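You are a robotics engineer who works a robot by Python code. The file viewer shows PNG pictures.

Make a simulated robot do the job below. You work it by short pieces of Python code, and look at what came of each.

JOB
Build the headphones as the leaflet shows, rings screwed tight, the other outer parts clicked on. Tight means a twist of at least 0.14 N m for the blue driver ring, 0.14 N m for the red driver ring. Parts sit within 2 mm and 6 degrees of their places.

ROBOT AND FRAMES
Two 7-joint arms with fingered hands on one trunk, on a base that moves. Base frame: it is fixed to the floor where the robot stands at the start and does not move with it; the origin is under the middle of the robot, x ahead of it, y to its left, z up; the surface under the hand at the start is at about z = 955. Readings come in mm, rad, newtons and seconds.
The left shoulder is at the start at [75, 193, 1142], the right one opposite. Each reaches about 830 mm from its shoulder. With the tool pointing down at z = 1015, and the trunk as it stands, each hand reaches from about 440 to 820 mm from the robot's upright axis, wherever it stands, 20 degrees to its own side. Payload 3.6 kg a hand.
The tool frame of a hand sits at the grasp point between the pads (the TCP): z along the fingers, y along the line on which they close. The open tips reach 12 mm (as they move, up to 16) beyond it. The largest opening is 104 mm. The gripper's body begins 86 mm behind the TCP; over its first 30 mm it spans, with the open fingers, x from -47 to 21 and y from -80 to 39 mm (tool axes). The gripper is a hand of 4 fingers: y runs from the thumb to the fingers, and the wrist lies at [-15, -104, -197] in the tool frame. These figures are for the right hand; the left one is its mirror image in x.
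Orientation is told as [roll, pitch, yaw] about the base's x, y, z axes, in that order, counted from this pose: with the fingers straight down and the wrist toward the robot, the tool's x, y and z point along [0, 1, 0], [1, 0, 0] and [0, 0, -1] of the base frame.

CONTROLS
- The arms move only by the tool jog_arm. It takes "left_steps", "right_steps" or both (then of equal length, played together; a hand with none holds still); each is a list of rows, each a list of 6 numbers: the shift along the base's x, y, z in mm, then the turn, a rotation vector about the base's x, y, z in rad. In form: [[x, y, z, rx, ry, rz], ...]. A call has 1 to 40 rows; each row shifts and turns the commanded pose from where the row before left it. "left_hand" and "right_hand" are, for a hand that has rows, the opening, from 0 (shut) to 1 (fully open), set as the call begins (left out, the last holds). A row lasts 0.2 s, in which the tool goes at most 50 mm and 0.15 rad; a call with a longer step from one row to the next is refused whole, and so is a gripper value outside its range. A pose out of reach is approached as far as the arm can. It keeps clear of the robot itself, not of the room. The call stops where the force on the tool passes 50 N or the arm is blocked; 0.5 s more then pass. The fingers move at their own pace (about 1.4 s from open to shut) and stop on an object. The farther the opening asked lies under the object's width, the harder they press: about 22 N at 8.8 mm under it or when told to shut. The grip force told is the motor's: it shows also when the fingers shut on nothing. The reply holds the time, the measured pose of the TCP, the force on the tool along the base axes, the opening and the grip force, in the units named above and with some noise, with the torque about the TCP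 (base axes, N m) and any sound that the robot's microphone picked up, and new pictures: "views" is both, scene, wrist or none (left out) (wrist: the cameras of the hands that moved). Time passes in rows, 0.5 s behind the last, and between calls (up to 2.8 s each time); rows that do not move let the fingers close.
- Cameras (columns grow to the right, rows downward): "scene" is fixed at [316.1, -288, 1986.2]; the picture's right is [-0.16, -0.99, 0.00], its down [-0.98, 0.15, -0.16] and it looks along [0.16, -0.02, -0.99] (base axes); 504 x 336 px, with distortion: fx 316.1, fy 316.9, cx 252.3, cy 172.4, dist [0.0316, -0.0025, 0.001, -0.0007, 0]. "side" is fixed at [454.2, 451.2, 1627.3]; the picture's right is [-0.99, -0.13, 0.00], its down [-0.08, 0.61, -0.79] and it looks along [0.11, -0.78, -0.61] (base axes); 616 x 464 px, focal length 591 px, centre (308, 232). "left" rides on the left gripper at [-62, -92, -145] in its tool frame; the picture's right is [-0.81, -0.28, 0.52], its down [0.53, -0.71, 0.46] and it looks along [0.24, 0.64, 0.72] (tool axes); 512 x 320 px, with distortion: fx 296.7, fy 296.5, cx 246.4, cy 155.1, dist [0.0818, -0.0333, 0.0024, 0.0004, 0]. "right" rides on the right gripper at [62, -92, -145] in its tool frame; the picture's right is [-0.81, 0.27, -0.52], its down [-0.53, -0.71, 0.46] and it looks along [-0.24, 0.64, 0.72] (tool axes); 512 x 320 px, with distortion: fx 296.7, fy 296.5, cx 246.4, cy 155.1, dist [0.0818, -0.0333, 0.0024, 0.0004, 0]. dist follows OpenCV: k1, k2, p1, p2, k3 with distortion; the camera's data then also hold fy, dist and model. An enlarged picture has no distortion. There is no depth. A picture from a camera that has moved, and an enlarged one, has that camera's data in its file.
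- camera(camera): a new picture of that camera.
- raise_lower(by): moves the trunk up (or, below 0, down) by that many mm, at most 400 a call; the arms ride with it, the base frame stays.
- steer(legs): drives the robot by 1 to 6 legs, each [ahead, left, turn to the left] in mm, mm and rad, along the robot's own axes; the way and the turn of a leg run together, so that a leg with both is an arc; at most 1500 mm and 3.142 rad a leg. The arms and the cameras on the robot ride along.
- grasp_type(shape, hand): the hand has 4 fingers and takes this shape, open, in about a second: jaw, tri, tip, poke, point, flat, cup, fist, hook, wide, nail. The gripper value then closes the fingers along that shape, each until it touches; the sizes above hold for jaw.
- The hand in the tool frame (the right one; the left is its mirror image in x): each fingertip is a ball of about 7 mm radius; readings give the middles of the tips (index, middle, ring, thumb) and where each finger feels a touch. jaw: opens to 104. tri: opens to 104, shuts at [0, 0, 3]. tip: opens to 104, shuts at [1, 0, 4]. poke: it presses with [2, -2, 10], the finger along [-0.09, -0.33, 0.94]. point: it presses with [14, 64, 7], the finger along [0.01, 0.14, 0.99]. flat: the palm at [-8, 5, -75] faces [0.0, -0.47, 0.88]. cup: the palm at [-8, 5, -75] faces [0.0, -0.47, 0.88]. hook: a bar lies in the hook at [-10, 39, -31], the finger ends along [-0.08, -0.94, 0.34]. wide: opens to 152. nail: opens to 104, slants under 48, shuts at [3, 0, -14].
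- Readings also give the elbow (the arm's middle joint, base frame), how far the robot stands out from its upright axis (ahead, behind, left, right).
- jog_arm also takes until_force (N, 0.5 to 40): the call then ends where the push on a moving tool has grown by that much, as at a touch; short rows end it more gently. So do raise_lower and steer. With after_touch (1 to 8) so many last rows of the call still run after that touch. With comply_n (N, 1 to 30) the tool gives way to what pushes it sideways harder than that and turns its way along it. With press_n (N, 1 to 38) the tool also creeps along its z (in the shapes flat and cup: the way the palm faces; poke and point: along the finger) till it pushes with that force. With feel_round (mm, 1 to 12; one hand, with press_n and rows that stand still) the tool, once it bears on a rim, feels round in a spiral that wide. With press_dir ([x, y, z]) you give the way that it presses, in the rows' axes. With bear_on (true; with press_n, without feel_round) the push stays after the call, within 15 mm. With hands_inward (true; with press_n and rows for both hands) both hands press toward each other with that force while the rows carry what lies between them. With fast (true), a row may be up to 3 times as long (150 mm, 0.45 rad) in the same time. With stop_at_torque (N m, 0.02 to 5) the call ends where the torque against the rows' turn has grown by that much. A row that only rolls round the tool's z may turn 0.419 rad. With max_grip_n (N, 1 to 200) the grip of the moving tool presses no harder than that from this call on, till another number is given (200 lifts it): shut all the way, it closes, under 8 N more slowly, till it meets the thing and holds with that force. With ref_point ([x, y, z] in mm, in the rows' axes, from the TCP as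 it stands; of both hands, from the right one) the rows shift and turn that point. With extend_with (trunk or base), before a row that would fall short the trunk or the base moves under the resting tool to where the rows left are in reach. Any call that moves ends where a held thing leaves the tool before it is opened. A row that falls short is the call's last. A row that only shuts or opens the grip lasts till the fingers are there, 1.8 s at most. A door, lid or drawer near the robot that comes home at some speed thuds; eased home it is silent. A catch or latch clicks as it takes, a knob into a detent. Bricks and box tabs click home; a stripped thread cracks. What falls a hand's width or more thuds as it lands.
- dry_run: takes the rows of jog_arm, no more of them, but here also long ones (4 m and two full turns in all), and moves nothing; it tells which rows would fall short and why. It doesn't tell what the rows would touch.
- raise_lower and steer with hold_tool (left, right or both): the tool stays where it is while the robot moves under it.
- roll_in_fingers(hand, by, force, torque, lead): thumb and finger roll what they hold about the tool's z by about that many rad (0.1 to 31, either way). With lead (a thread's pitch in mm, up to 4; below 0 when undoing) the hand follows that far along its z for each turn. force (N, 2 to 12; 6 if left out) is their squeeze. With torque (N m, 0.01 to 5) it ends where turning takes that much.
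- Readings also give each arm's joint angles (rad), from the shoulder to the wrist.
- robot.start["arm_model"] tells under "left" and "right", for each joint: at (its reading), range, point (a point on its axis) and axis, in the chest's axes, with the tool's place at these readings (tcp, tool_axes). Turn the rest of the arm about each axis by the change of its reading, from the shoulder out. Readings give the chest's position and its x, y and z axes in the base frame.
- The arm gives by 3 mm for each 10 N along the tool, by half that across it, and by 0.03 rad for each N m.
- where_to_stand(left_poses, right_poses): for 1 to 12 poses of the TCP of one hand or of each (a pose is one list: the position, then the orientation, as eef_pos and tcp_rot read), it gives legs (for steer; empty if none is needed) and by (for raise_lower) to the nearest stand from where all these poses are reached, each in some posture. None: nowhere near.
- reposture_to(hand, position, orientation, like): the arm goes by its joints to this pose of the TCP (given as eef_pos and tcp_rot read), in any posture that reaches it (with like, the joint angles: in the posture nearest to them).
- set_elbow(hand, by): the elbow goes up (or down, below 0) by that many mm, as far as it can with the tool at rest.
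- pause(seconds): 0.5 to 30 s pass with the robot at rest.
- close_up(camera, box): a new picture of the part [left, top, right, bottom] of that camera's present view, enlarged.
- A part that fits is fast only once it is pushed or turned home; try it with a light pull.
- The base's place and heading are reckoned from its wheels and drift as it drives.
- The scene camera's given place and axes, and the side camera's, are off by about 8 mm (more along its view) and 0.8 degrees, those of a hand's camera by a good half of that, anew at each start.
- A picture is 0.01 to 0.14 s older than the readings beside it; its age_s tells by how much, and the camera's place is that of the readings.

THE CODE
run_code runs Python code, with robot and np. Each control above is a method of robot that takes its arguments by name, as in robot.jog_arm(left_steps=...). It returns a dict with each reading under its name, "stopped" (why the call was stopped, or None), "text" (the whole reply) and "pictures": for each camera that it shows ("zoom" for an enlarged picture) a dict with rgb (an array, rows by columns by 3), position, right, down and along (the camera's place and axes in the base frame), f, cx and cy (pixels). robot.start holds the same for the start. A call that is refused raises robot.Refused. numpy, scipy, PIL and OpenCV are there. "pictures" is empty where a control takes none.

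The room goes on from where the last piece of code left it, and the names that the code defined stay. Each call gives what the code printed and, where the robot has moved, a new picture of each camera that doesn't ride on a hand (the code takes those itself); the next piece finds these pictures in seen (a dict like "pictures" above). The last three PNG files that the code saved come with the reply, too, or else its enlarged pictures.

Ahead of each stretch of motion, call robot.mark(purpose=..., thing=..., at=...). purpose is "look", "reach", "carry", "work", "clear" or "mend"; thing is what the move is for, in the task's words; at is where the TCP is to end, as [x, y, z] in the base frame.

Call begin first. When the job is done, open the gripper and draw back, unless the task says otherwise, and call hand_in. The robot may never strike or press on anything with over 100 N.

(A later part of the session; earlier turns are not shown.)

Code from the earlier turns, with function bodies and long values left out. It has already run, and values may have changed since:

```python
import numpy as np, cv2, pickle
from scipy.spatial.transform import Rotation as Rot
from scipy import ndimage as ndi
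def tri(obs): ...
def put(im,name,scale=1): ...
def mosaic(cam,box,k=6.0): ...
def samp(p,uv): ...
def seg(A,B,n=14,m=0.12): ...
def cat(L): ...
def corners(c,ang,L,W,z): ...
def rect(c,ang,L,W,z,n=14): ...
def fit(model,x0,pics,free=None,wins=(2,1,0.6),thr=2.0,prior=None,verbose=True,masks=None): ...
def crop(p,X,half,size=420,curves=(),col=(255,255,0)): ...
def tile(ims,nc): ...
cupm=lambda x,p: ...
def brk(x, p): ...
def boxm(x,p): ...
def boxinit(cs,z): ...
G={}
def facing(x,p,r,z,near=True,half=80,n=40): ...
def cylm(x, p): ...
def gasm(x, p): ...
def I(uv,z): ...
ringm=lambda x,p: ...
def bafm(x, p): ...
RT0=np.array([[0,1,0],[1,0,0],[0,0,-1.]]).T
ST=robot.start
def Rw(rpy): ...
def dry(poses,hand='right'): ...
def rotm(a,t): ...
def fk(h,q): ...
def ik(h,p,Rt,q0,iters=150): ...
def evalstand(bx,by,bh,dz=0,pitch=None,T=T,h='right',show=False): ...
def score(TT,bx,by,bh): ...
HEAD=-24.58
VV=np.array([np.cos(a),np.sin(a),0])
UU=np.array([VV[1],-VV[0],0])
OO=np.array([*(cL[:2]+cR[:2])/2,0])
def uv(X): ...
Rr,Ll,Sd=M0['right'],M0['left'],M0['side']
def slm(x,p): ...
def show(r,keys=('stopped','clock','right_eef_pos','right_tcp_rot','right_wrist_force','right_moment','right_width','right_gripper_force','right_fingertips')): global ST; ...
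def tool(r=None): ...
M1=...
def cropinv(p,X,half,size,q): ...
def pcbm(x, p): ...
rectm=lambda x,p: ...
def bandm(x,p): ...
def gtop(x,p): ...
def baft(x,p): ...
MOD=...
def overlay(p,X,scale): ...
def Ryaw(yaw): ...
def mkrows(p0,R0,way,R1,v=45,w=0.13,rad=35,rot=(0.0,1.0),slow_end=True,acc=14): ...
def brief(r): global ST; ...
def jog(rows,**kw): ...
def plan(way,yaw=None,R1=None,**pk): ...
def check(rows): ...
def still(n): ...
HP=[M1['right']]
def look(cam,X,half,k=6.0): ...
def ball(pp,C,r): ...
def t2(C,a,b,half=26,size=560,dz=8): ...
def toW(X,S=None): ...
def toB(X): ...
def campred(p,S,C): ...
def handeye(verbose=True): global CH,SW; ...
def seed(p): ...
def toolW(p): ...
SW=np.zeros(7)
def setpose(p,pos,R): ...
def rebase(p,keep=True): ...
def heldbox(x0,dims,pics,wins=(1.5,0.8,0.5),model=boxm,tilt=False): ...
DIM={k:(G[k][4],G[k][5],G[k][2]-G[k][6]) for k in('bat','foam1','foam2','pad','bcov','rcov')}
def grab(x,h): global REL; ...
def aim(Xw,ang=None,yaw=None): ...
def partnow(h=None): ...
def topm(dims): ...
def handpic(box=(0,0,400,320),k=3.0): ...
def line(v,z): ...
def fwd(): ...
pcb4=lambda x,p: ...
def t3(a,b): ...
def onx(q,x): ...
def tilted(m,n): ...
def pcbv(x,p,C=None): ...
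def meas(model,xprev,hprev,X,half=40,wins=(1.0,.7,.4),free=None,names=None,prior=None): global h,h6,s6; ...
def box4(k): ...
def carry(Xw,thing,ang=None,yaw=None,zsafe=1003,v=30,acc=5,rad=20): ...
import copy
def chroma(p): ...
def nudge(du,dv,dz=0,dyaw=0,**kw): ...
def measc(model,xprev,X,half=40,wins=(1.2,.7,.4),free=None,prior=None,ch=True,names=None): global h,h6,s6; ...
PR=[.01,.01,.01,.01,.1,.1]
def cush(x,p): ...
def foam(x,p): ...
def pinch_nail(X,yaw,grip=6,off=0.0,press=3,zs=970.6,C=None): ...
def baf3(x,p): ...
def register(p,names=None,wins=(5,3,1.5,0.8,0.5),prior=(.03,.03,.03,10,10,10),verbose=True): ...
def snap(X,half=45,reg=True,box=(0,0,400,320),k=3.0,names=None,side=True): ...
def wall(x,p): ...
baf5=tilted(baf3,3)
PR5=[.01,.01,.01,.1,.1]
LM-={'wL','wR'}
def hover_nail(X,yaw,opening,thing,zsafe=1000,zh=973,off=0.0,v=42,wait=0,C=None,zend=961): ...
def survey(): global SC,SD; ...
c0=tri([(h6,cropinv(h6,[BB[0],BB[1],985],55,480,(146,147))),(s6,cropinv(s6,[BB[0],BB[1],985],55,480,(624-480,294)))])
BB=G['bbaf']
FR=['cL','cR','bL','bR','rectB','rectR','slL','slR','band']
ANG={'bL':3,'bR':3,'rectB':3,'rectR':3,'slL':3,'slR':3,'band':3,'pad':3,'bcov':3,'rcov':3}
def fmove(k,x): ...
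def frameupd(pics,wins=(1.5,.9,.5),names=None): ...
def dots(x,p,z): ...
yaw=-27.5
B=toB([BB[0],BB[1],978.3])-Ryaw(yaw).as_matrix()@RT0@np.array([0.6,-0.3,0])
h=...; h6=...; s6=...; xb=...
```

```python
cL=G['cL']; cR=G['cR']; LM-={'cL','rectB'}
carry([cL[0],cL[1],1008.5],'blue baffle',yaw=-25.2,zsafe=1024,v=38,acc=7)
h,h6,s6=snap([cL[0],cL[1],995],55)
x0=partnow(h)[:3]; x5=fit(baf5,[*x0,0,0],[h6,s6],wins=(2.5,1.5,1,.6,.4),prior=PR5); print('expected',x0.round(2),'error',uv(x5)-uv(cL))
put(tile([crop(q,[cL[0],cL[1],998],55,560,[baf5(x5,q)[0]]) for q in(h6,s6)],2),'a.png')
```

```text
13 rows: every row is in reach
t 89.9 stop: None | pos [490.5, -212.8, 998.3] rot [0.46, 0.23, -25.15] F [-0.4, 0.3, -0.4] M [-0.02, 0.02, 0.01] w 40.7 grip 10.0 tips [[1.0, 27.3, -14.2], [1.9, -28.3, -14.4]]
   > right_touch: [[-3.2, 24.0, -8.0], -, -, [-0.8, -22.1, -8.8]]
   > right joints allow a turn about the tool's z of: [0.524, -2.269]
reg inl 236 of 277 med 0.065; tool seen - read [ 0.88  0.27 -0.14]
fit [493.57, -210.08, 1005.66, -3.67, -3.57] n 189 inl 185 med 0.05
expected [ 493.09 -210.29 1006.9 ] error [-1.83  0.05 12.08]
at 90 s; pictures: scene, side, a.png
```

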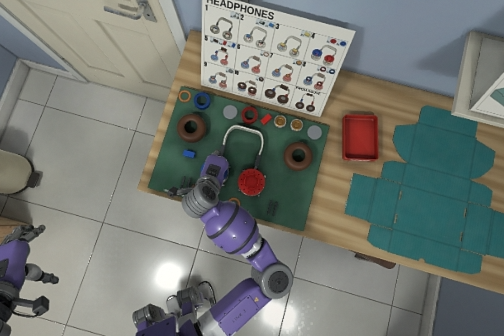

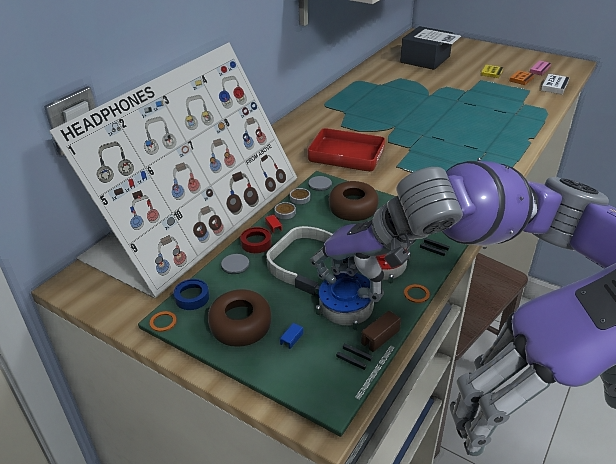

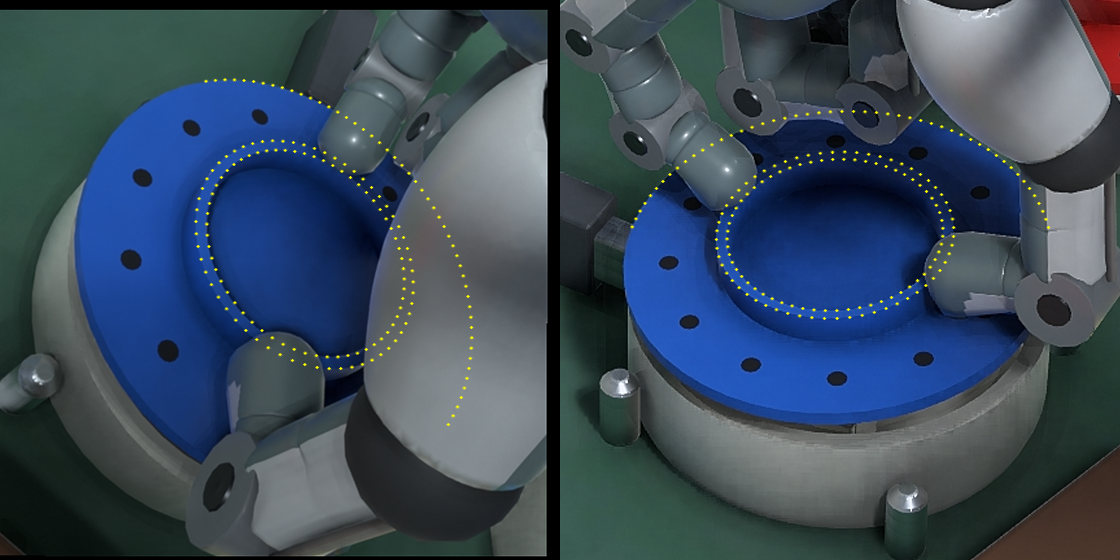

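```python
def lower(du,dv,depth,force,step=1.5,rv=(0,0,0),**kw):
    d=du*UU+dv*VV; rv=np.array(rv,float); n=int(np.ceil(depth/step))
    return jog([[d[0]*.6,d[1]*.6,0,*(rv*.6)],[d[0]*.4,d[1]*.4,-0.3,*(rv*.4)]]+[[0,0,-depth/n,0,0,0]]*n,until_force=force,**kw)
robot.mark(purpose='work',thing='blue baffle',at=[489.9,-214.3,989.5])
lower(1.5,0.3,13,6)
h,h6,s6=snap([cL[0],cL[1],995],55)
x5=fit(baf5,[cL[0],cL[1],997.2,0,0],[h6,s6],wins=(2,1.2,.6,.4),prior=PR5); print('error',uv(x5)-uv(cL))
put(tile([crop(q,[cL[0],cL[1],995],55,560,[baf5(x5,q)[0]]) for q in(h6,s6)],2),'a.png')
```

```text
t 92.4 stop: None | pos [490.9, -215.1, 988.6] rot [0.34, -0.17, -25.1] F [-0.2, 0.8, 3.8] M [-0.1, -0.18, -0.02] w 41.2 grip 10.0 tips [[1.0, 26.3, -15.1], [0.9, -28.0, -14.3]]
   > right_touch: [[-1.8, 22.7, -10.0], -, -, [-1.1, -22.7, -8.2]]
   > right joints allow a turn about the tool's z of: [0.524, -2.269]
   > heard: snap
reg inl 206 of 249 med 0.054; tool seen - read [0.36 0.57 0.3 ]
fit [492.8, -211.89, 996.84, -0.38, -0.11] n 177 inl 172 med 0.04
error [0.13 0.11 3.26]
at 92 s; pictures: scene, side, a.png
```

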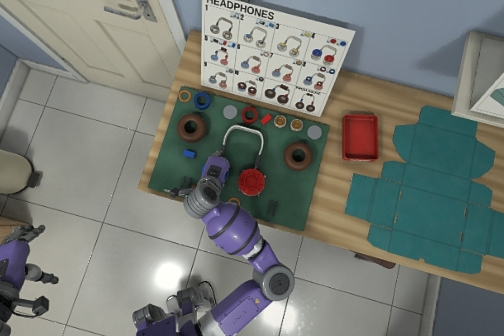

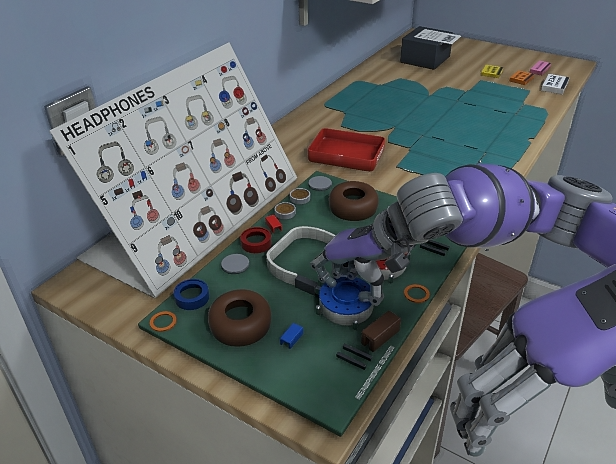

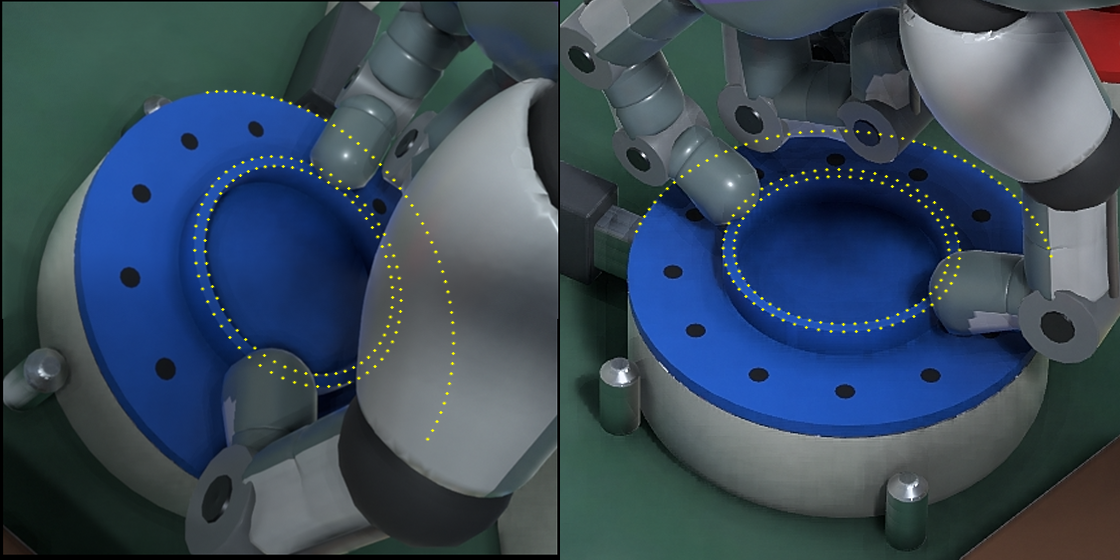

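```python
def pull(thing,dz,force=6):
    p=tool()[0]; robot.mark(purpose='work',thing=thing,at=[p[0],p[1],p[2]+dz])
    return jog([[0,0,dz/3,0,0,0]]*3+[[0]*6]*2,until_force=force)
pull('blue baffle',2.6,7)
s7=look('side',[cL[0],cL[1],990],50); xs=fit(baf5,x5,[s7],free=[2,3,4],wins=(1,.6,.4),prior=[.01,.1,.1])
G['bbaf']=np.r_[G['cL'][:2],996.9,41.8,993.6,23.05,20.96,1003.35]; FR.append('bbaf'); LM.add('bbaf')
if abs(xs[2]-x5[2])<0.6:
    PD=G['pad']; B=toB(PD); yaw=PD[3]+90-np.degrees(SW[5]); p=tool()[0]
    rows=np.r_[still(2),plan([[p[0],p[1],1035],[B[0],B[1],1035]],yaw,v=35,rad=25,rot=(0.2,1),acc=9)]
    assert check(rows); robot.mark(purpose='reach',thing='headband pad',at=[B[0],B[1],993]); jog(rows,right_hand=0.47)
    brief(robot.grasp_type(shape='tri',hand='right')); print(ST['right_fingertips'])
    h,h6,s6=snap(PD[:3],50)
    xb=fit(boxm,PD,[h6,s6,SC,SD],wins=(1.2,.8,.5))
    put(tile([crop(q,PD[:3]-[0,0,8],50,480,[boxm(xb,q)[0]]) for q in(h6,s6)],2),'a.png')
```

```text
t 93.8 stop: None | pos [490.5, -215.8, 989.0] rot [0.34, -0.11, -25.04] F [-1.1, 2.4, 0.6] M [-0.07, -0.14, 0.02] w 41.1 grip 9.4 tips [[1.0, 26.3, -15.1], [0.9, -28.0, -14.3]]
   > right_mean force: [0.36, 1.67, 1.02]
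   > right_touch: [[-1.9, 22.7, -9.1], -, -, [-1.2, -23.6, -9.3]]
   > right joints allow a turn about the tool's z of: [0.524, -2.269]
fit [492.8, -211.89, 997.38, 0.3, 0.01] n 101 inl 90 med 0.1
9 rows: every row is in reach
t 96.8 stop: None | pos [437.5, -156.3, 1035.0] rot [-0.17, 0.17, -38.9] F [-0.4, 0.4, 0.8] M [0.01, -0.03, 0.0] w 49.3 grip 0.0 tips [[1.6, 30.1, -12.5], [1.4, -32.0, -12.8]]
   > right joints allow a turn about the tool's z of: [0.0, -4.014]
t 97.7 stop: None | pos [437.7, -156.3, 1035.1] rot [-0.23, 0.11, -38.73] F [0.0, -0.7, 0.8] M [-0.02, 0.0, -0.01] w 99.4 grip 0.0 tips [[8.1, 56.5, 3.8], [0.8, -59.6, 2.0]]
[[8.1, 56.5, 3.8], [-8.7, 50.9, 5.3], [-25.2, -7.1, -56.0], [0.8, -59.6, 2.0]]
reg inl 365 of 450 med 0.085; tool seen - read [ 0.41  0.63 -0.62]
fit [438.7, -155.32, 995.83, -128.46, 61.33, 22.46, 972.39] n 140 inl 137 med 0.04
at 98 s; pictures: scene, side, a.png
```

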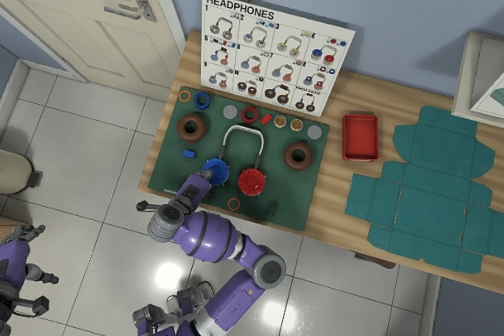

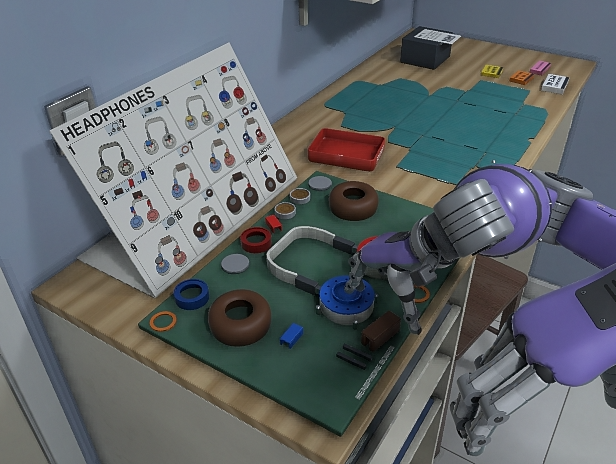

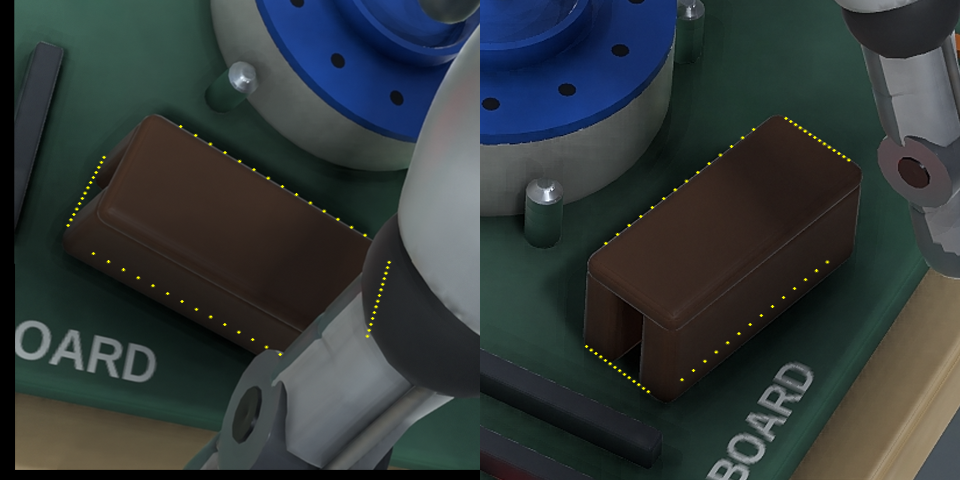

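```python
def gam(im,g=0.55): return (255*(im/255.)**g).astype(np.uint8)
def lit(p,g=0.5):
    q=copy.copy(p); q.rgb=gam(p.rgb,g); q.sm=cv2.GaussianBlur(255*(p.rgb.astype(np.float32)/255)**g,(0,0),0.9); return q
c6=look('scene',OO+60*VV+[0,0,985],130); s7=look('side',OO+60*VV+[0,0,985],130); frameupd([c6,s7])
register(h,wins=(1.2,.7,.4),prior=(.1,.1,.1,60,60,60)); setpose(h6,*h.pose())
def rbox(x,p,r):
    """silhouette of a box with edges rounded by r: cx,cy,ztop,ang,L,W,zbottom; with the two upright outline edges"""
    pos=p.pose()[0]; T=corners(x,x[3],x[4]-2*r,x[5]-2*r,x[2]-r); B=corners(x,x[3],x[4]-2*r,x[5]-2*r,x[6]+r); C=np.array([x[0],x[1],(x[2]+x[6])/2]); L=[]; fr=[]
    def off(A,Bq,n):
        nn=np.cross(Bq-A,pos-A); nn/=np.linalg.norm(nn); nn*=np.sign(nn@(A-C)); return seg(A+r*nn,Bq+r*nn,n,0.06)
    for i in range(4):
        j=(i+1)%4; e=T[j]-T[i]; f=np.array([e[1],-e[0],0])@(pos-T[i])>0; fr.append(f); n=int(max(6,min(24,np.linalg.norm(e)/1.5)))
        L.append(off(B[i],B[j],n) if f else off(T[i],T[j],n))
    for i in range(4):
        if fr[i]!=fr[i-1]: L.append(off(B[i],T[i],8))
    return cat(L)
padm=lambda x,p:rbox(x,p,2.2)
xb=fit(padm,[*xb[:2],996,xb[3],62,23,970.6],[chroma(q) for q in(h6,s6,SC,Sd,Ll,M1['right'])],free=[0,1,2,3,4,5],wins=(1.8,1.2,.7,.4))
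put(tile([crop(lit(q),xb[:3]-[0,0,12],42,480,[padm(xb,q)[0]]) for q in(h6,s6,M1['right'])],3),'a.png')
```

```text
fit [-0.16, -0.84, 0.2] n 636 inl 583 med 0.09
cups at [-59.96   0.43] [59.13  0.07] angle -24.7
reg inl 457 of 543 med 0.07; Traceback (most recent call last):
  File "code78", line 18, in <module>
    xb=fit(padm,[*xb[:2],996,xb[3],62,23,970.6],[chroma(q) for q in(h6,s6,SC,Sd,Ll,M1['right'])],free=[0,1,2,3,4,5],wins=(1.8,1.2,.7,.4))
ValueError: operands could not be broadcast together with shapes (96,2) (88,2)
at 98 s; pictures: 945_zoom.png, 946_zoom.png, 947_zoom.png
```

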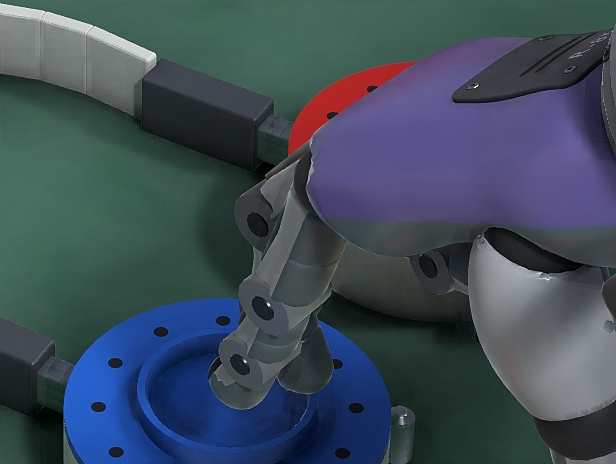

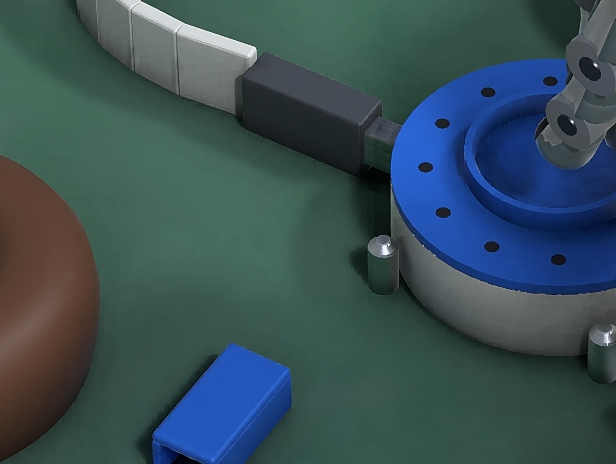

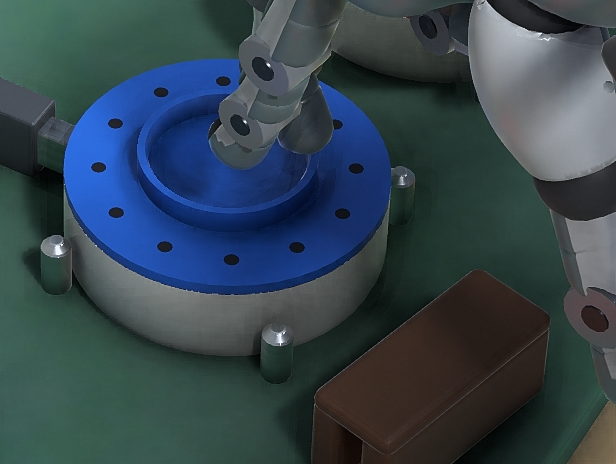

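```python
def rbox(x,p,r,ends=True):
    pos=p.pose()[0]; T=corners(x,x[3],x[4]-2*r,x[5]-2*r,x[2]-r); B=corners(x,x[3],x[4]-2*r,x[5]-2*r,x[6]+r); C=np.array([x[0],x[1],(x[2]+x[6])/2]); L=[]; fr=[]
    def off(A,Bq,n):
        nn=np.cross(Bq-A,pos-A); nn/=np.linalg.norm(nn); nn*=np.sign(nn@(A-C)); return seg(A+r*nn,Bq+r*nn,n,0.06)
    for i in range(4):
        j=(i+1)%4; e=T[j]-T[i]; f=np.array([e[1],-e[0],0])@(pos-T[i])>0; fr.append(f); n=24 if i%2==0 else 8
        if f and i%2==1 and not ends: L.append(off(T[i],T[j],n) if False else seg(T[i]+[0,0,r],T[j]+[0,0,r],n)); continue
        L.append(off(B[i],B[j],n) if f else off(T[i],T[j],n))
    V=[i for i in range(4) if fr[i]!=fr[i-1]]; V=(V+[0,2])[:2]
    return cat(L+[off(B[i],T[i],10) for i in V])
padm=lambda x,p:rbox(x,p,2.2)
xb=fit(padm,[438.7,-155.3,996,-128.46,62,23,970.6],[chroma(q) for q in(h6,s6,SC,Sd,Ll,M1['right'])],free=[0,1,2,3,4,5],wins=(1.8,1.2,.7,.4))
put(tile([crop(lit(q),xb[:3]-[0,0,12],42,480,[padm(xb,q)[0]]) for q in(h6,s6,M1['right'])],3),'a.png')
```

```text
fit [437.7, -154.63, 997.62, -128.48, 60.98, 24.86, 970.6] n 258 inl 241 med 0.05
at 98 s; pictures: a.png
```

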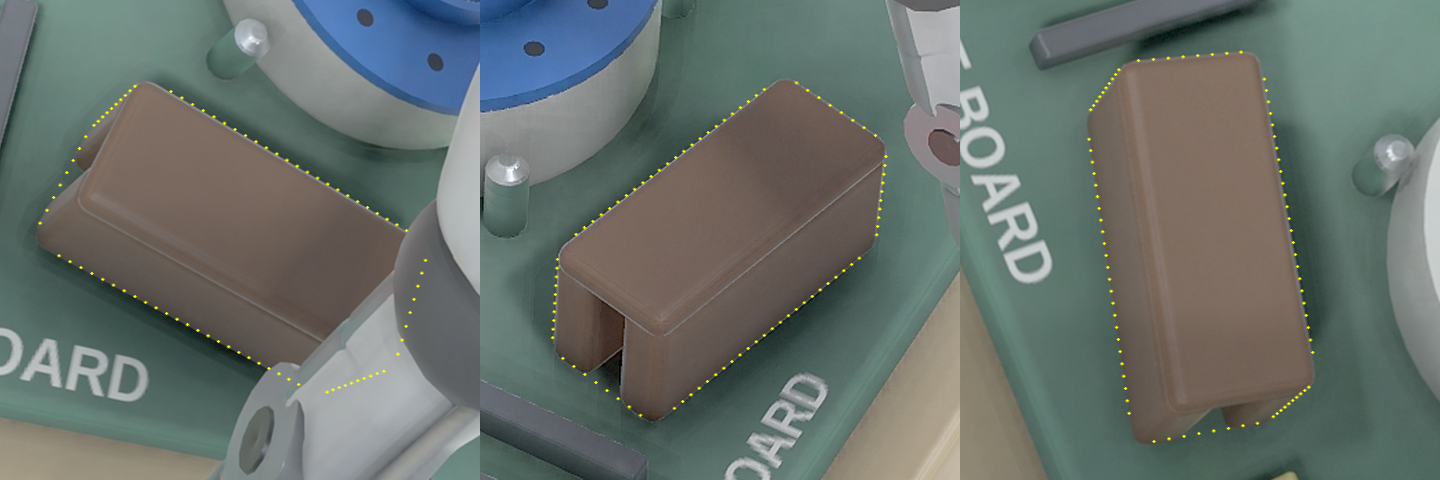

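```python
G['pad']=xb; PD=xb; MOD['pad']=padm; LM.discard('pad'); yaw=PD[3]+90-np.degrees(SW[5])
B=toB(PD)-Ryaw(yaw).as_matrix()@RT0@np.array([0,-0.8,0])
robot.mark(purpose='reach',thing='headband pad',at=[B[0],B[1],994.5])
jog(np.r_[still(1),plan([[B[0],B[1],994.8]],yaw,v=7,acc=2.5)],right_hand=0.34); print(ST['right_fingertips'])
h,h6,s6=snap(PD[:3],50)
tp,tR=toolW(h); print('pad in tool',((PD[:3]-tp)@tR).round(2))
put(tile([crop(lit(q,.7),PD[:3]-[0,0,5],50,560,[padm(PD,q)[0]]) for q in(h6,s6)],2),'a.png')
```

```text
t 101.0 stop: None | pos [437.7, -157.1, 996.3] rot [-0.11, -0.17, -38.73] F [-1.0, 0.6, 4.3] M [-0.15, -0.1, -0.02] w 35.2 grip 0.1 tips [[9.3, 24.2, 4.2], [0.8, -24.8, 3.1]]
   > right_touch: [-, [-9.5, 36.5, 2.2], -, -]
   > right joints allow a turn about the tool's z of: [0.175, -4.189]
[[9.3, 24.2, 4.2], [-9.1, 24.2, 4.0], [-24.9, -7.1, -54.7], [0.8, -24.8, 3.1]]
reg inl 391 of 441 med 0.06; tool seen - read [-0.36  1.09  0.09]
pad in tool [-0.36 -0.87  1.08]
at 101 s; pictures: scene, side, a.png
```

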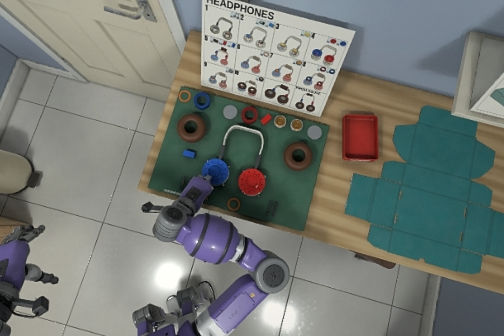

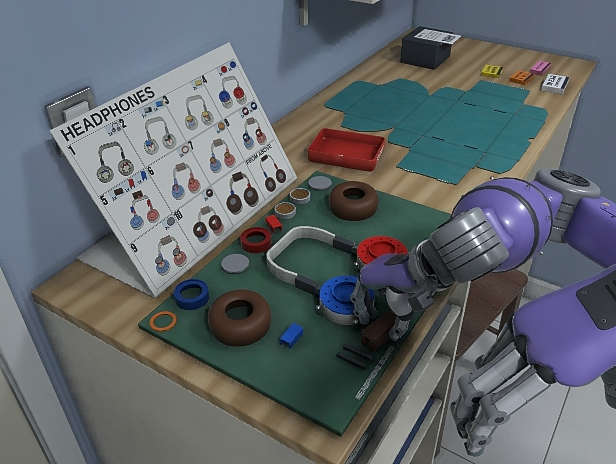

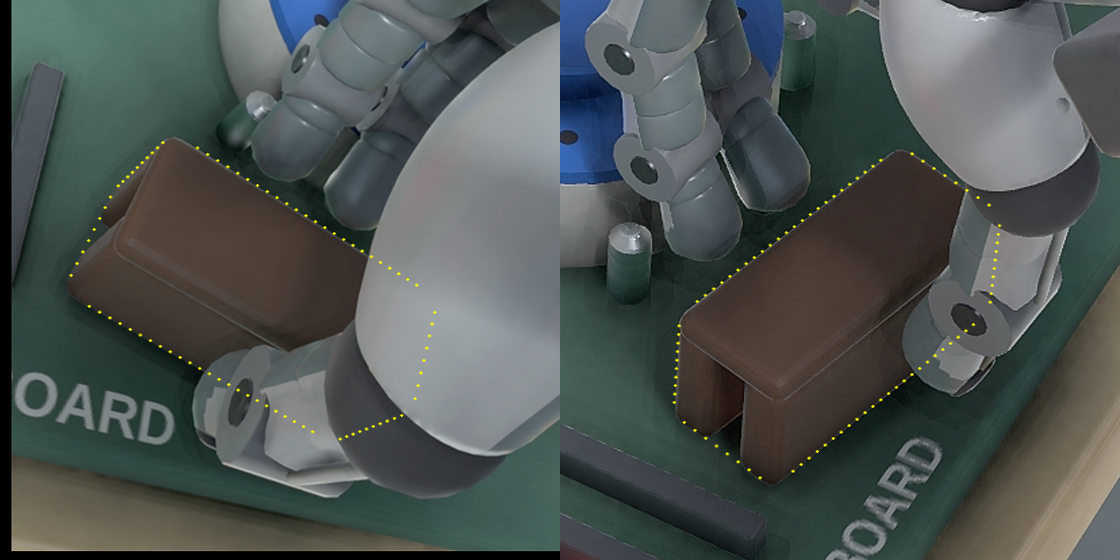

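```python
jog(still(1),right_hand=0.0,max_grip_n=12); print(ST['right_fingertips'])
h,h6,s6=snap(PD[:3],50)
DIM['pad']=(PD[4],PD[5],PD[2]-PD[6])
def pad4(x,p): L,W,H=DIM['pad']; return padm([x[0],x[1],x[2],x[3],L,W,x[2]-H],p)
xb=fit(pad4,PD[:4],[chroma(h6),chroma(s6)],free=[0,1,3],wins=(1.8,1.2,.6)); grab(xb,h)
put(tile([crop(lit(q,.7),PD[:3]-[0,0,5],50,480,[pad4(xb,q)[0]]) for q in(h6,s6)],2),'a.png')
```

```text
t 102.1 stop: None | pos [436.8, -156.8, 994.5] rot [-0.23, 0.23, -38.79] F [-0.5, 0.6, -0.1] M [-0.04, -0.02, -0.03] w 23.2 grip 12.2 tips [[8.8, 16.2, 4.1], [0.3, -19.9, 3.2]]
   > right_mean force: [0.27, -0.12, 3.1]
   > right_touch: [[9.7, 11.2, 4.6], [-8.9, 11.4, 3.2], -, [0.1, -14.6, 3.0]]
   > right joints allow a turn about the tool's z of: [0.175, -4.189]
[[8.8, 16.2, 4.1], [-9.3, 16.6, 3.4], [-24.9, -7.8, -55.5], [0.3, -19.9, 3.2]]
reg inl 397 of 457 med 0.054; tool seen - read [ 0.41  0.76 -0.3 ]
fit [436.69, -153.72, 997.62, -128.01] n 68 inl 68 med 0.06
in tool [-0.18 -2.16 -1.09] -89.3
at 102 s; pictures: scene, side, a.png
```

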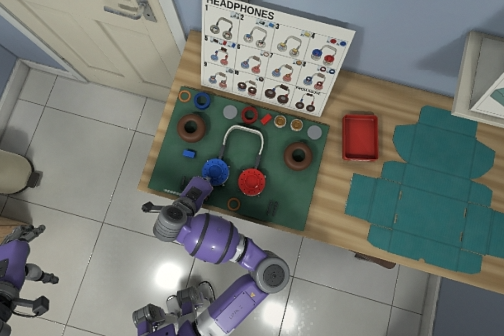

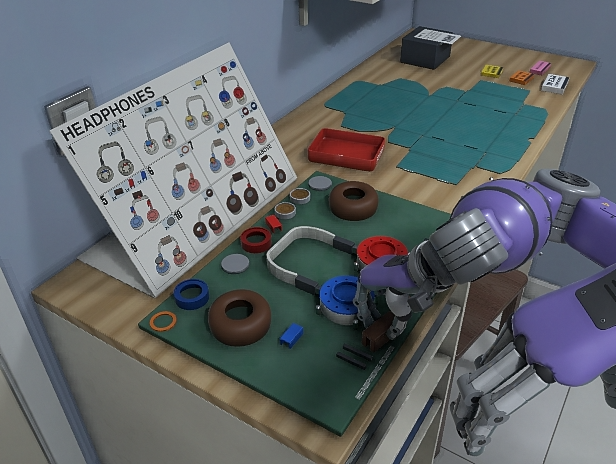

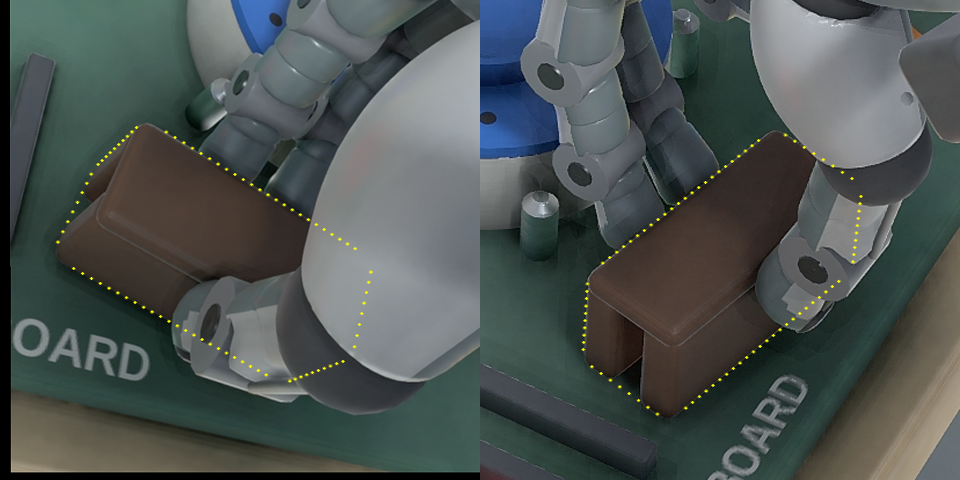

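```python
BD=G['band']; print(uv(BD),BD)
carry([BD[0],BD[1],1027],'headband pad',ang=BD[3],zsafe=1046,v=40,acc=7)
h,h6,s6=snap([BD[0],BD[1],1000],52)
pad6=tilted(pad4,4)
x0=partnow(h); x6=fit(pad6,[*x0,0,0],[chroma(h6),chroma(s6)],wins=(2,1.2,.6,.4),prior=PR); print('expected',x0.round(2),'error',uv(x6)-uv(BD),x6[3]-BD[3])
put(tile([crop(lit(q,.7),[BD[0],BD[1],1005],52,560,[pad6(x6,q)[0],bandm(BD,q)[0]]) for q in(h6,s6)],2),'a.png')
```

```text
[  0.02 164.35 993.27] [ 616.5170521  -335.19968584  993.27475925 -114.70092796   60.
    4.50704587  970.43728879]
14 rows: every row is in reach
t 105.4 stop: None | pos [618.0, -338.8, 1021.8] rot [0.11, -0.29, -25.5] F [-0.3, -0.4, 0.2] M [0.03, -0.02, -0.02] w 21.5 grip 11.4 tips [[8.8, 16.2, 4.1], [1.2, -19.2, 2.4]]
   > right_touch: [[9.0, 11.1, 3.6], [-8.6, 11.1, 2.2], -, [0.8, -14.8, 2.9]]
   > right joints allow a turn about the tool's z of: [1.047, -0.698]
reg inl 271 of 280 med 0.052; tool seen - read [0.21 0.76 0.77]
fit [615.71, -332.61, 1027.34, -115.79, 6.09, -0.38] n 75 inl 74 med 0.05
expected [ 616.91 -334.41 1025.73 -114.68] error [-2.02 -1.81 34.07] -1.0848151812247835
at 105 s; pictures: scene, side, a.png
```

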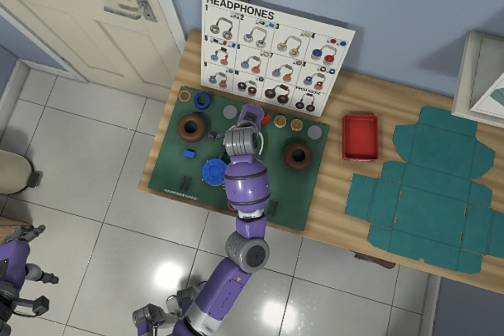

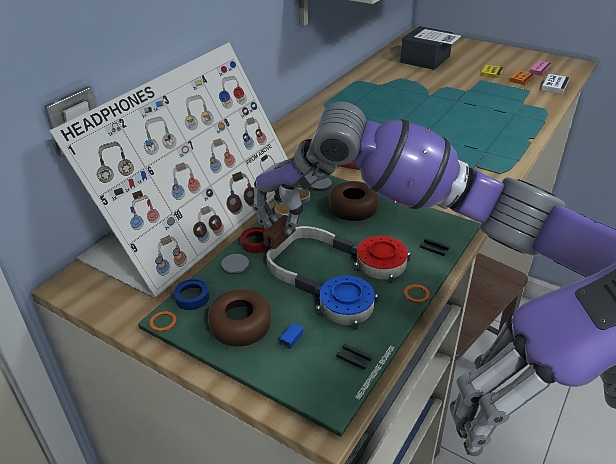

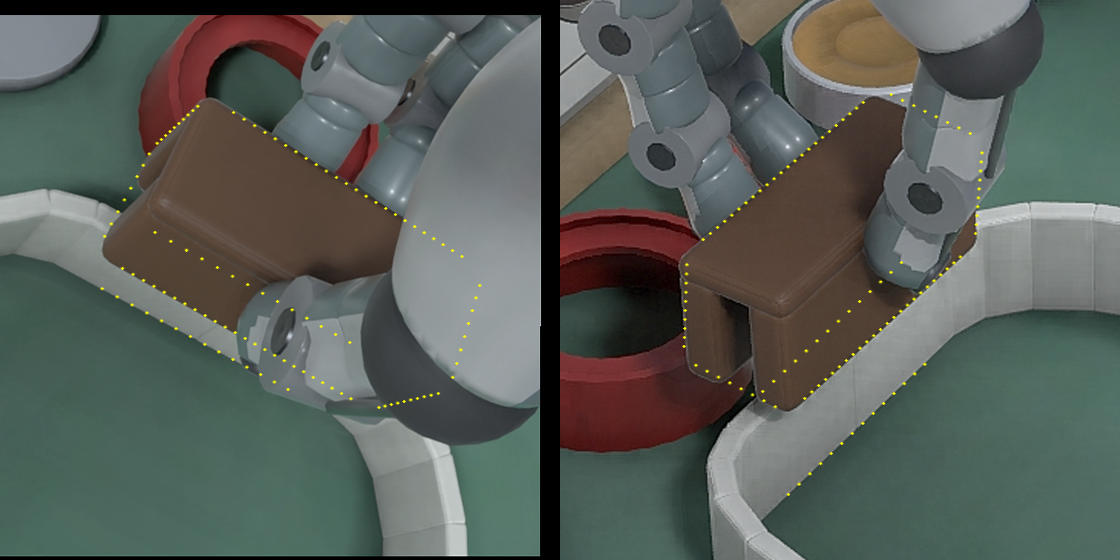

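```python
def slot(x,p,w=7.2):
    # upright edges of the slot at the left end, and the long near edge under the top plate
    L,W,H=DIM['pad']; a=np.radians(x[3]); e=np.array([np.cos(a),np.sin(a),0]); g=np.array([-e[1],e[0],0]); C=np.array(x[:3]); Z=np.array([0,0,1.])
    A=C-e*(L/2-1.0)-g*(w/2+0.6)
    return cat([pad4(x,p),seg(A-7*Z,A-24*Z,12,0)])
pad6=tilted(pad4,4); ims=[]
for t0 in(0,-4):
    x6=fit(pad6,[*x0,t0,0],[chroma(h6),chroma(s6)],wins=(1.2,.8,.5),prior=[.01,.01,1,.01,.1,.1]); print(uv(x6)-uv(BD))
ims=[crop(lit(q,.6),[BD[0],BD[1],1012],36,700,[pad6(x6,q)[0]]) for q in(h6,s6)]
put(tile(ims,2),'a.png')
```

```text
fit [616.79, -333.89, 1025.78, -115.24, 4.19, 0.47] n 80 inl 71 med 0.06
[-1.31 -0.3  32.51]
fit [618.19, -334.52, 1025.7, -116.65, -4.13, -1.15] n 47 inl 46 med 0.06
[-1.31  1.24 32.43]
at 105 s; pictures: a.png
```

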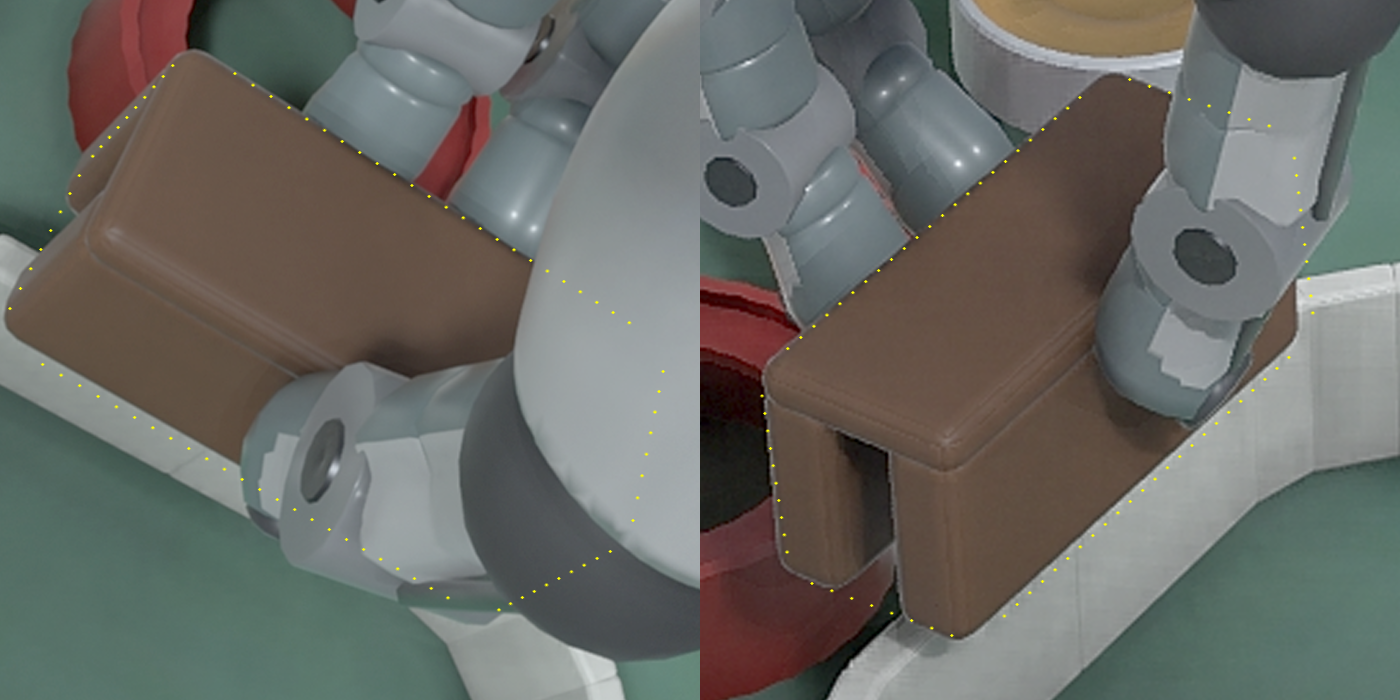

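```python
def padfull(x,p):
    """x: cx,cy,ztop,ang,L,W,zbottom,r,slot width; outline plus the near leg's upright edge against the slot"""
    r=x[7]; X,T=rbox(x,p,r); keep=np.ones(len(X),bool); pos=p.pose()[0]
    a=np.radians(x[3]); e=np.array([np.cos(a),np.sin(a),0]); g=np.array([-e[1],e[0],0]); Z=np.array([0,0,1.]); C=np.array([x[0],x[1],x[2]])
    sg=np.sign((pos-C)@e); sn=np.sign((pos-C)@g); A=C+sg*e*(x[4]/2-r)+sn*g*(x[8]/2+r); n=np.cross(Z,pos-A); n/=np.linalg.norm(n); n*=-np.sign(n@g)*sn
    keep[24:32]=sg*0+(sg>0); keep[56:64]=(sg<0)
    return cat([(X[keep],T[keep]),seg(A+r*n-8*Z,A+r*n-22*Z,14,0)])
hp=[q for q in HP if np.linalg.norm(q.tool[0]-[437.7,-156.3,1035.1])<2]
src=[lit(q) for q in [SD,Sd,Ll,M1['right'],SC]+hp]
PFull=fit(padfull,[437.7,-154.63,997.2,-128.48,60.2,24.2,970.6,2.2,7],src,free=[0,1,2,3,4,5,7,8],wins=(.9,.6,.4),thr=1.2,prior=[.01]*6+[.5,.01])
def pad4(x,p): return padfull(np.r_[x[:4],PFull[4:6],x[2]-PFull[2]+970.6,PFull[7:]],p)
pad6=tilted(pad4,4)
for t0 in(-1,2):
    x6=fit(pad6,[x0[0],x0[1],x0[2]-.4,x0[3],t0,0],[lit(h6),lit(s6)],wins=(1.5,1,.6,.4),thr=1.5,prior=[.01,.01,.3,.01,.05,.05]); print(uv(x6)-uv(BD))
put(tile([crop(lit(q,.6),[BD[0],BD[1],1012],36,600,[pad6(x6,q)[0]]) for q in(h6,s6)]+[crop(q,PFull[:3]-[0,0,12],38,600,[padfull(PFull,q)[0]]) for q in(src[0],src[-1])],2),'a.png')
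```

```text
fit [437.58, -154.6, 997.79, -128.44, 61.45, 25.05, 970.6, 2.64, 5.9] n 373 inl 368 med 0.06
fit [617.66, -334.1, 1026.04, -115.76, 0.76, -0.31] n 124 inl 122 med 0.04
[-1.48  0.58 32.77]
fit [617.62, -334.07, 1026.03, -115.79, 0.9, -0.33] n 117 inl 116 med 0.04
[-1.49  0.53 32.76]
at 105 s; pictures: a.png
```

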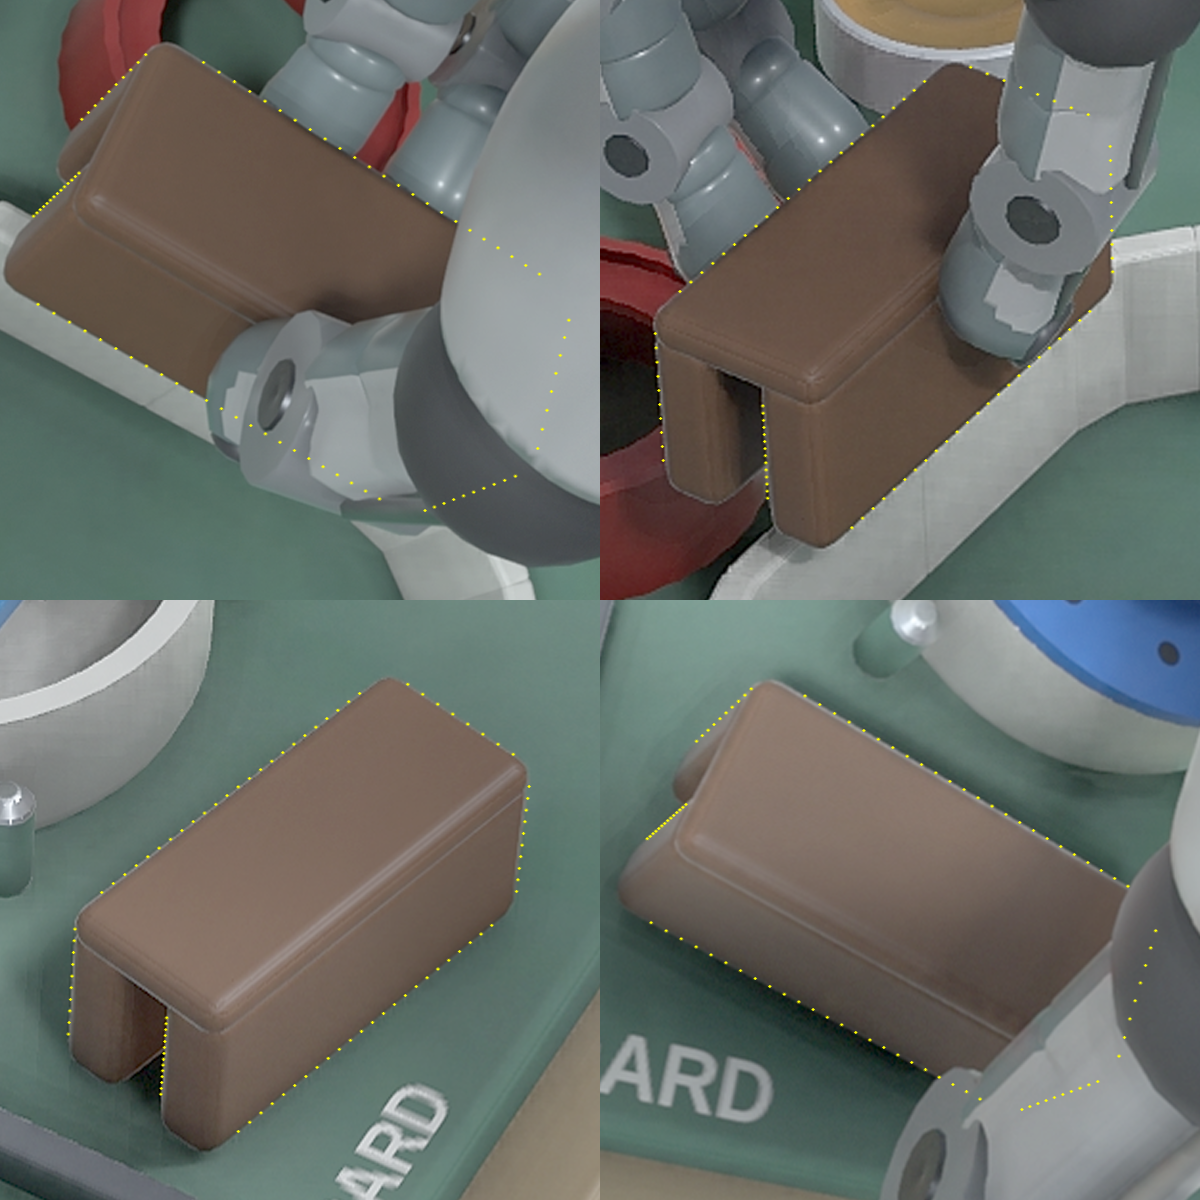

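```python
def measl(model,xprev,X,half=45,wins=(1.2,.8,.5,.4),prior=None,g=0.5,free=None):
    global h,h6,s6
    p0,R0=toolW(h); h,h6,s6=snap(X,half); p1,R1=toolW(h); x=np.array(xprev,float)
    x[:3]=p1+R1@R0.T@(x[:3]-p0)
    if len(x) in(4,6): x[3]+=np.degrees(Rot.from_matrix(R1@R0.T).as_rotvec()[2])
    print('moved',(uv(p1)-uv(p0)).round(2))
    return fit(model,x,[lit(h6,g),lit(s6,g)],wins=wins,prior=prior,thr=1.5,free=free)
d=1.5*UU-0.9*VV; a=np.radians(1.05)
jog([[d[0]*.6,d[1]*.6,-1,0,0,a*.6],[d[0]*.4,d[1]*.4,-1.5,0,0,a*.4],[0,0,-1,0,0,0],[0]*6])
PZ=[.01,.01,.3,.01,.05,.05]
x6=measl(pad6,x6,[BD[0],BD[1],1002],50,prior=PZ); bd=fit(bandm,BD,[h6,s6],free=[0],wins=(.7,.4))
print('error',uv(x6)-uv(BD),'mouth v',(uv(x6)-uv(BD))[1]+27*np.sin(np.radians(x6[4])),x6[3]-BD[3],'band',uv(bd)-uv(BD))
```

```text
t 106.3 stop: None | pos [616.0, -339.1, 1019.9] rot [0.11, -0.4, -24.69] F [-0.8, 0.2, 0.2] M [-0.01, -0.02, 0.01] w 21.5 grip 11.9 tips [[8.8, 16.2, 4.1], [1.2, -19.2, 2.4]]
   > right_touch: [[7.9, 10.9, 4.3], [-9.4, 12.7, 3.3], -, [1.1, -13.7, 3.3]]
   > right joints allow a turn about the tool's z of: [1.047, -0.698]
reg inl 234 of 244 med 0.048; tool seen - read [ 0.63 -0.25  0.21]
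moved [ 1.85 -0.88 -2.44]
fit [615.9, -335.68, 1023.96, -113.39, 0.75, -0.18] n 117 inl 115 med 0.06
fit [616.56, -335.2, 993.27, -114.7, 60.0, 4.51, 970.44] n 33 inl 31 med 0.07
error [ 0.7  -0.36 30.69] mouth v -0.007888855802933803 1.3110213569017048 band [-0.02  0.04  0.  ]
at 106 s; pictures: scene, side, 1025_zoom.png, 1026_zoom.png, 1027_zoom.png
```

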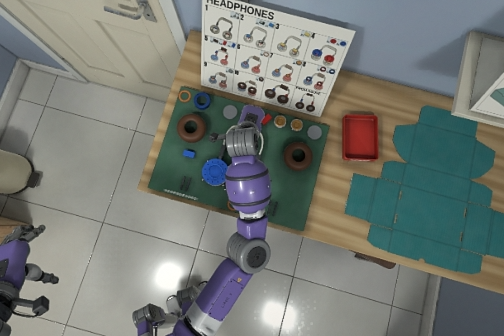

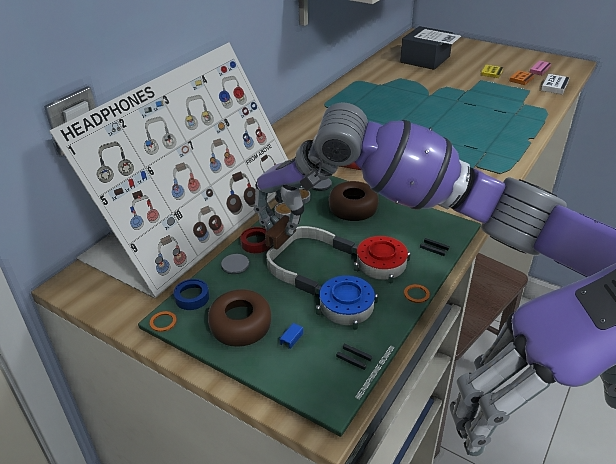

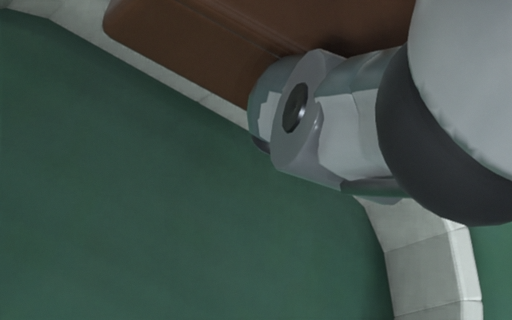

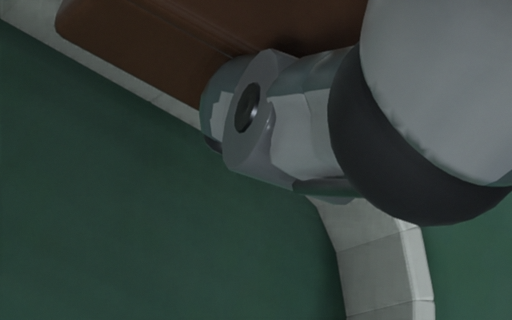

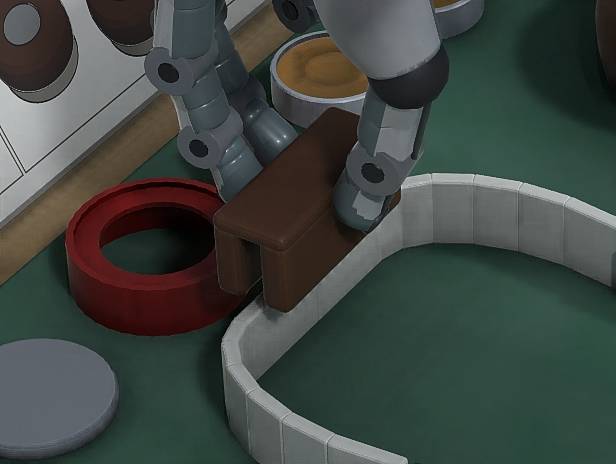

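```python
robot.mark(purpose='work',thing='headband pad',at=[616,-338.6,993.5])
lower(-0.5,0.0,28.5,7,step=2.2,rv=(0,0,np.radians(-0.6)))
x6=measl(pad6,x6,[BD[0],BD[1],990],50,prior=PZ,wins=(2,1.2,.8,.5)); print('error',uv(x6)-uv(BD),x6[3]-BD[3])
put(tile([crop(lit(q,.6),[BD[0],BD[1],990],45,520,[pad6(x6,q)[0]]) for q in(h6,s6)],2),'a.png')
```

```text
t 110.1 stop: stopped in row 15 (right hand): the force on the tool changed by as much as was asked; the commanded pose now lies on the row's line, as far along as the tool got | pos [616.3, -338.3, 995.7] rot [0.57, -0.57, -25.04] F [-0.4, 1.1, 1.5] M [0.0, 0.01, -0.06] w 21.6 grip 12.5 tips [[8.8, 16.2, 4.1], [0.7, -18.7, 2.2]]
   > right_touch: [[8.7, 11.6, 4.1], [-9.0, 12.1, 2.9], -, [1.7, -13.2, 2.5]]
   > right joints allow a turn about the tool's z of: [1.047, -0.698]
   > heard: snap
   > stopped in row 15 (right hand): the force on the tool changed by as much as was asked; the commanded pose now lies on the row's line, as far along as the tool got
reg inl 199 of 208 med 0.037; tool seen - read [ 0.6  -0.07  0.19]
moved [ -0.98  -0.18 -24.07]
fit [616.57, -334.82, 999.73, -113.63, 0.55, 0.43] n 118 inl 112 med 0.07
error [-0.36 -0.11  6.46] 1.067670500109685
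at 110 s; pictures: scene, side, a.png
```

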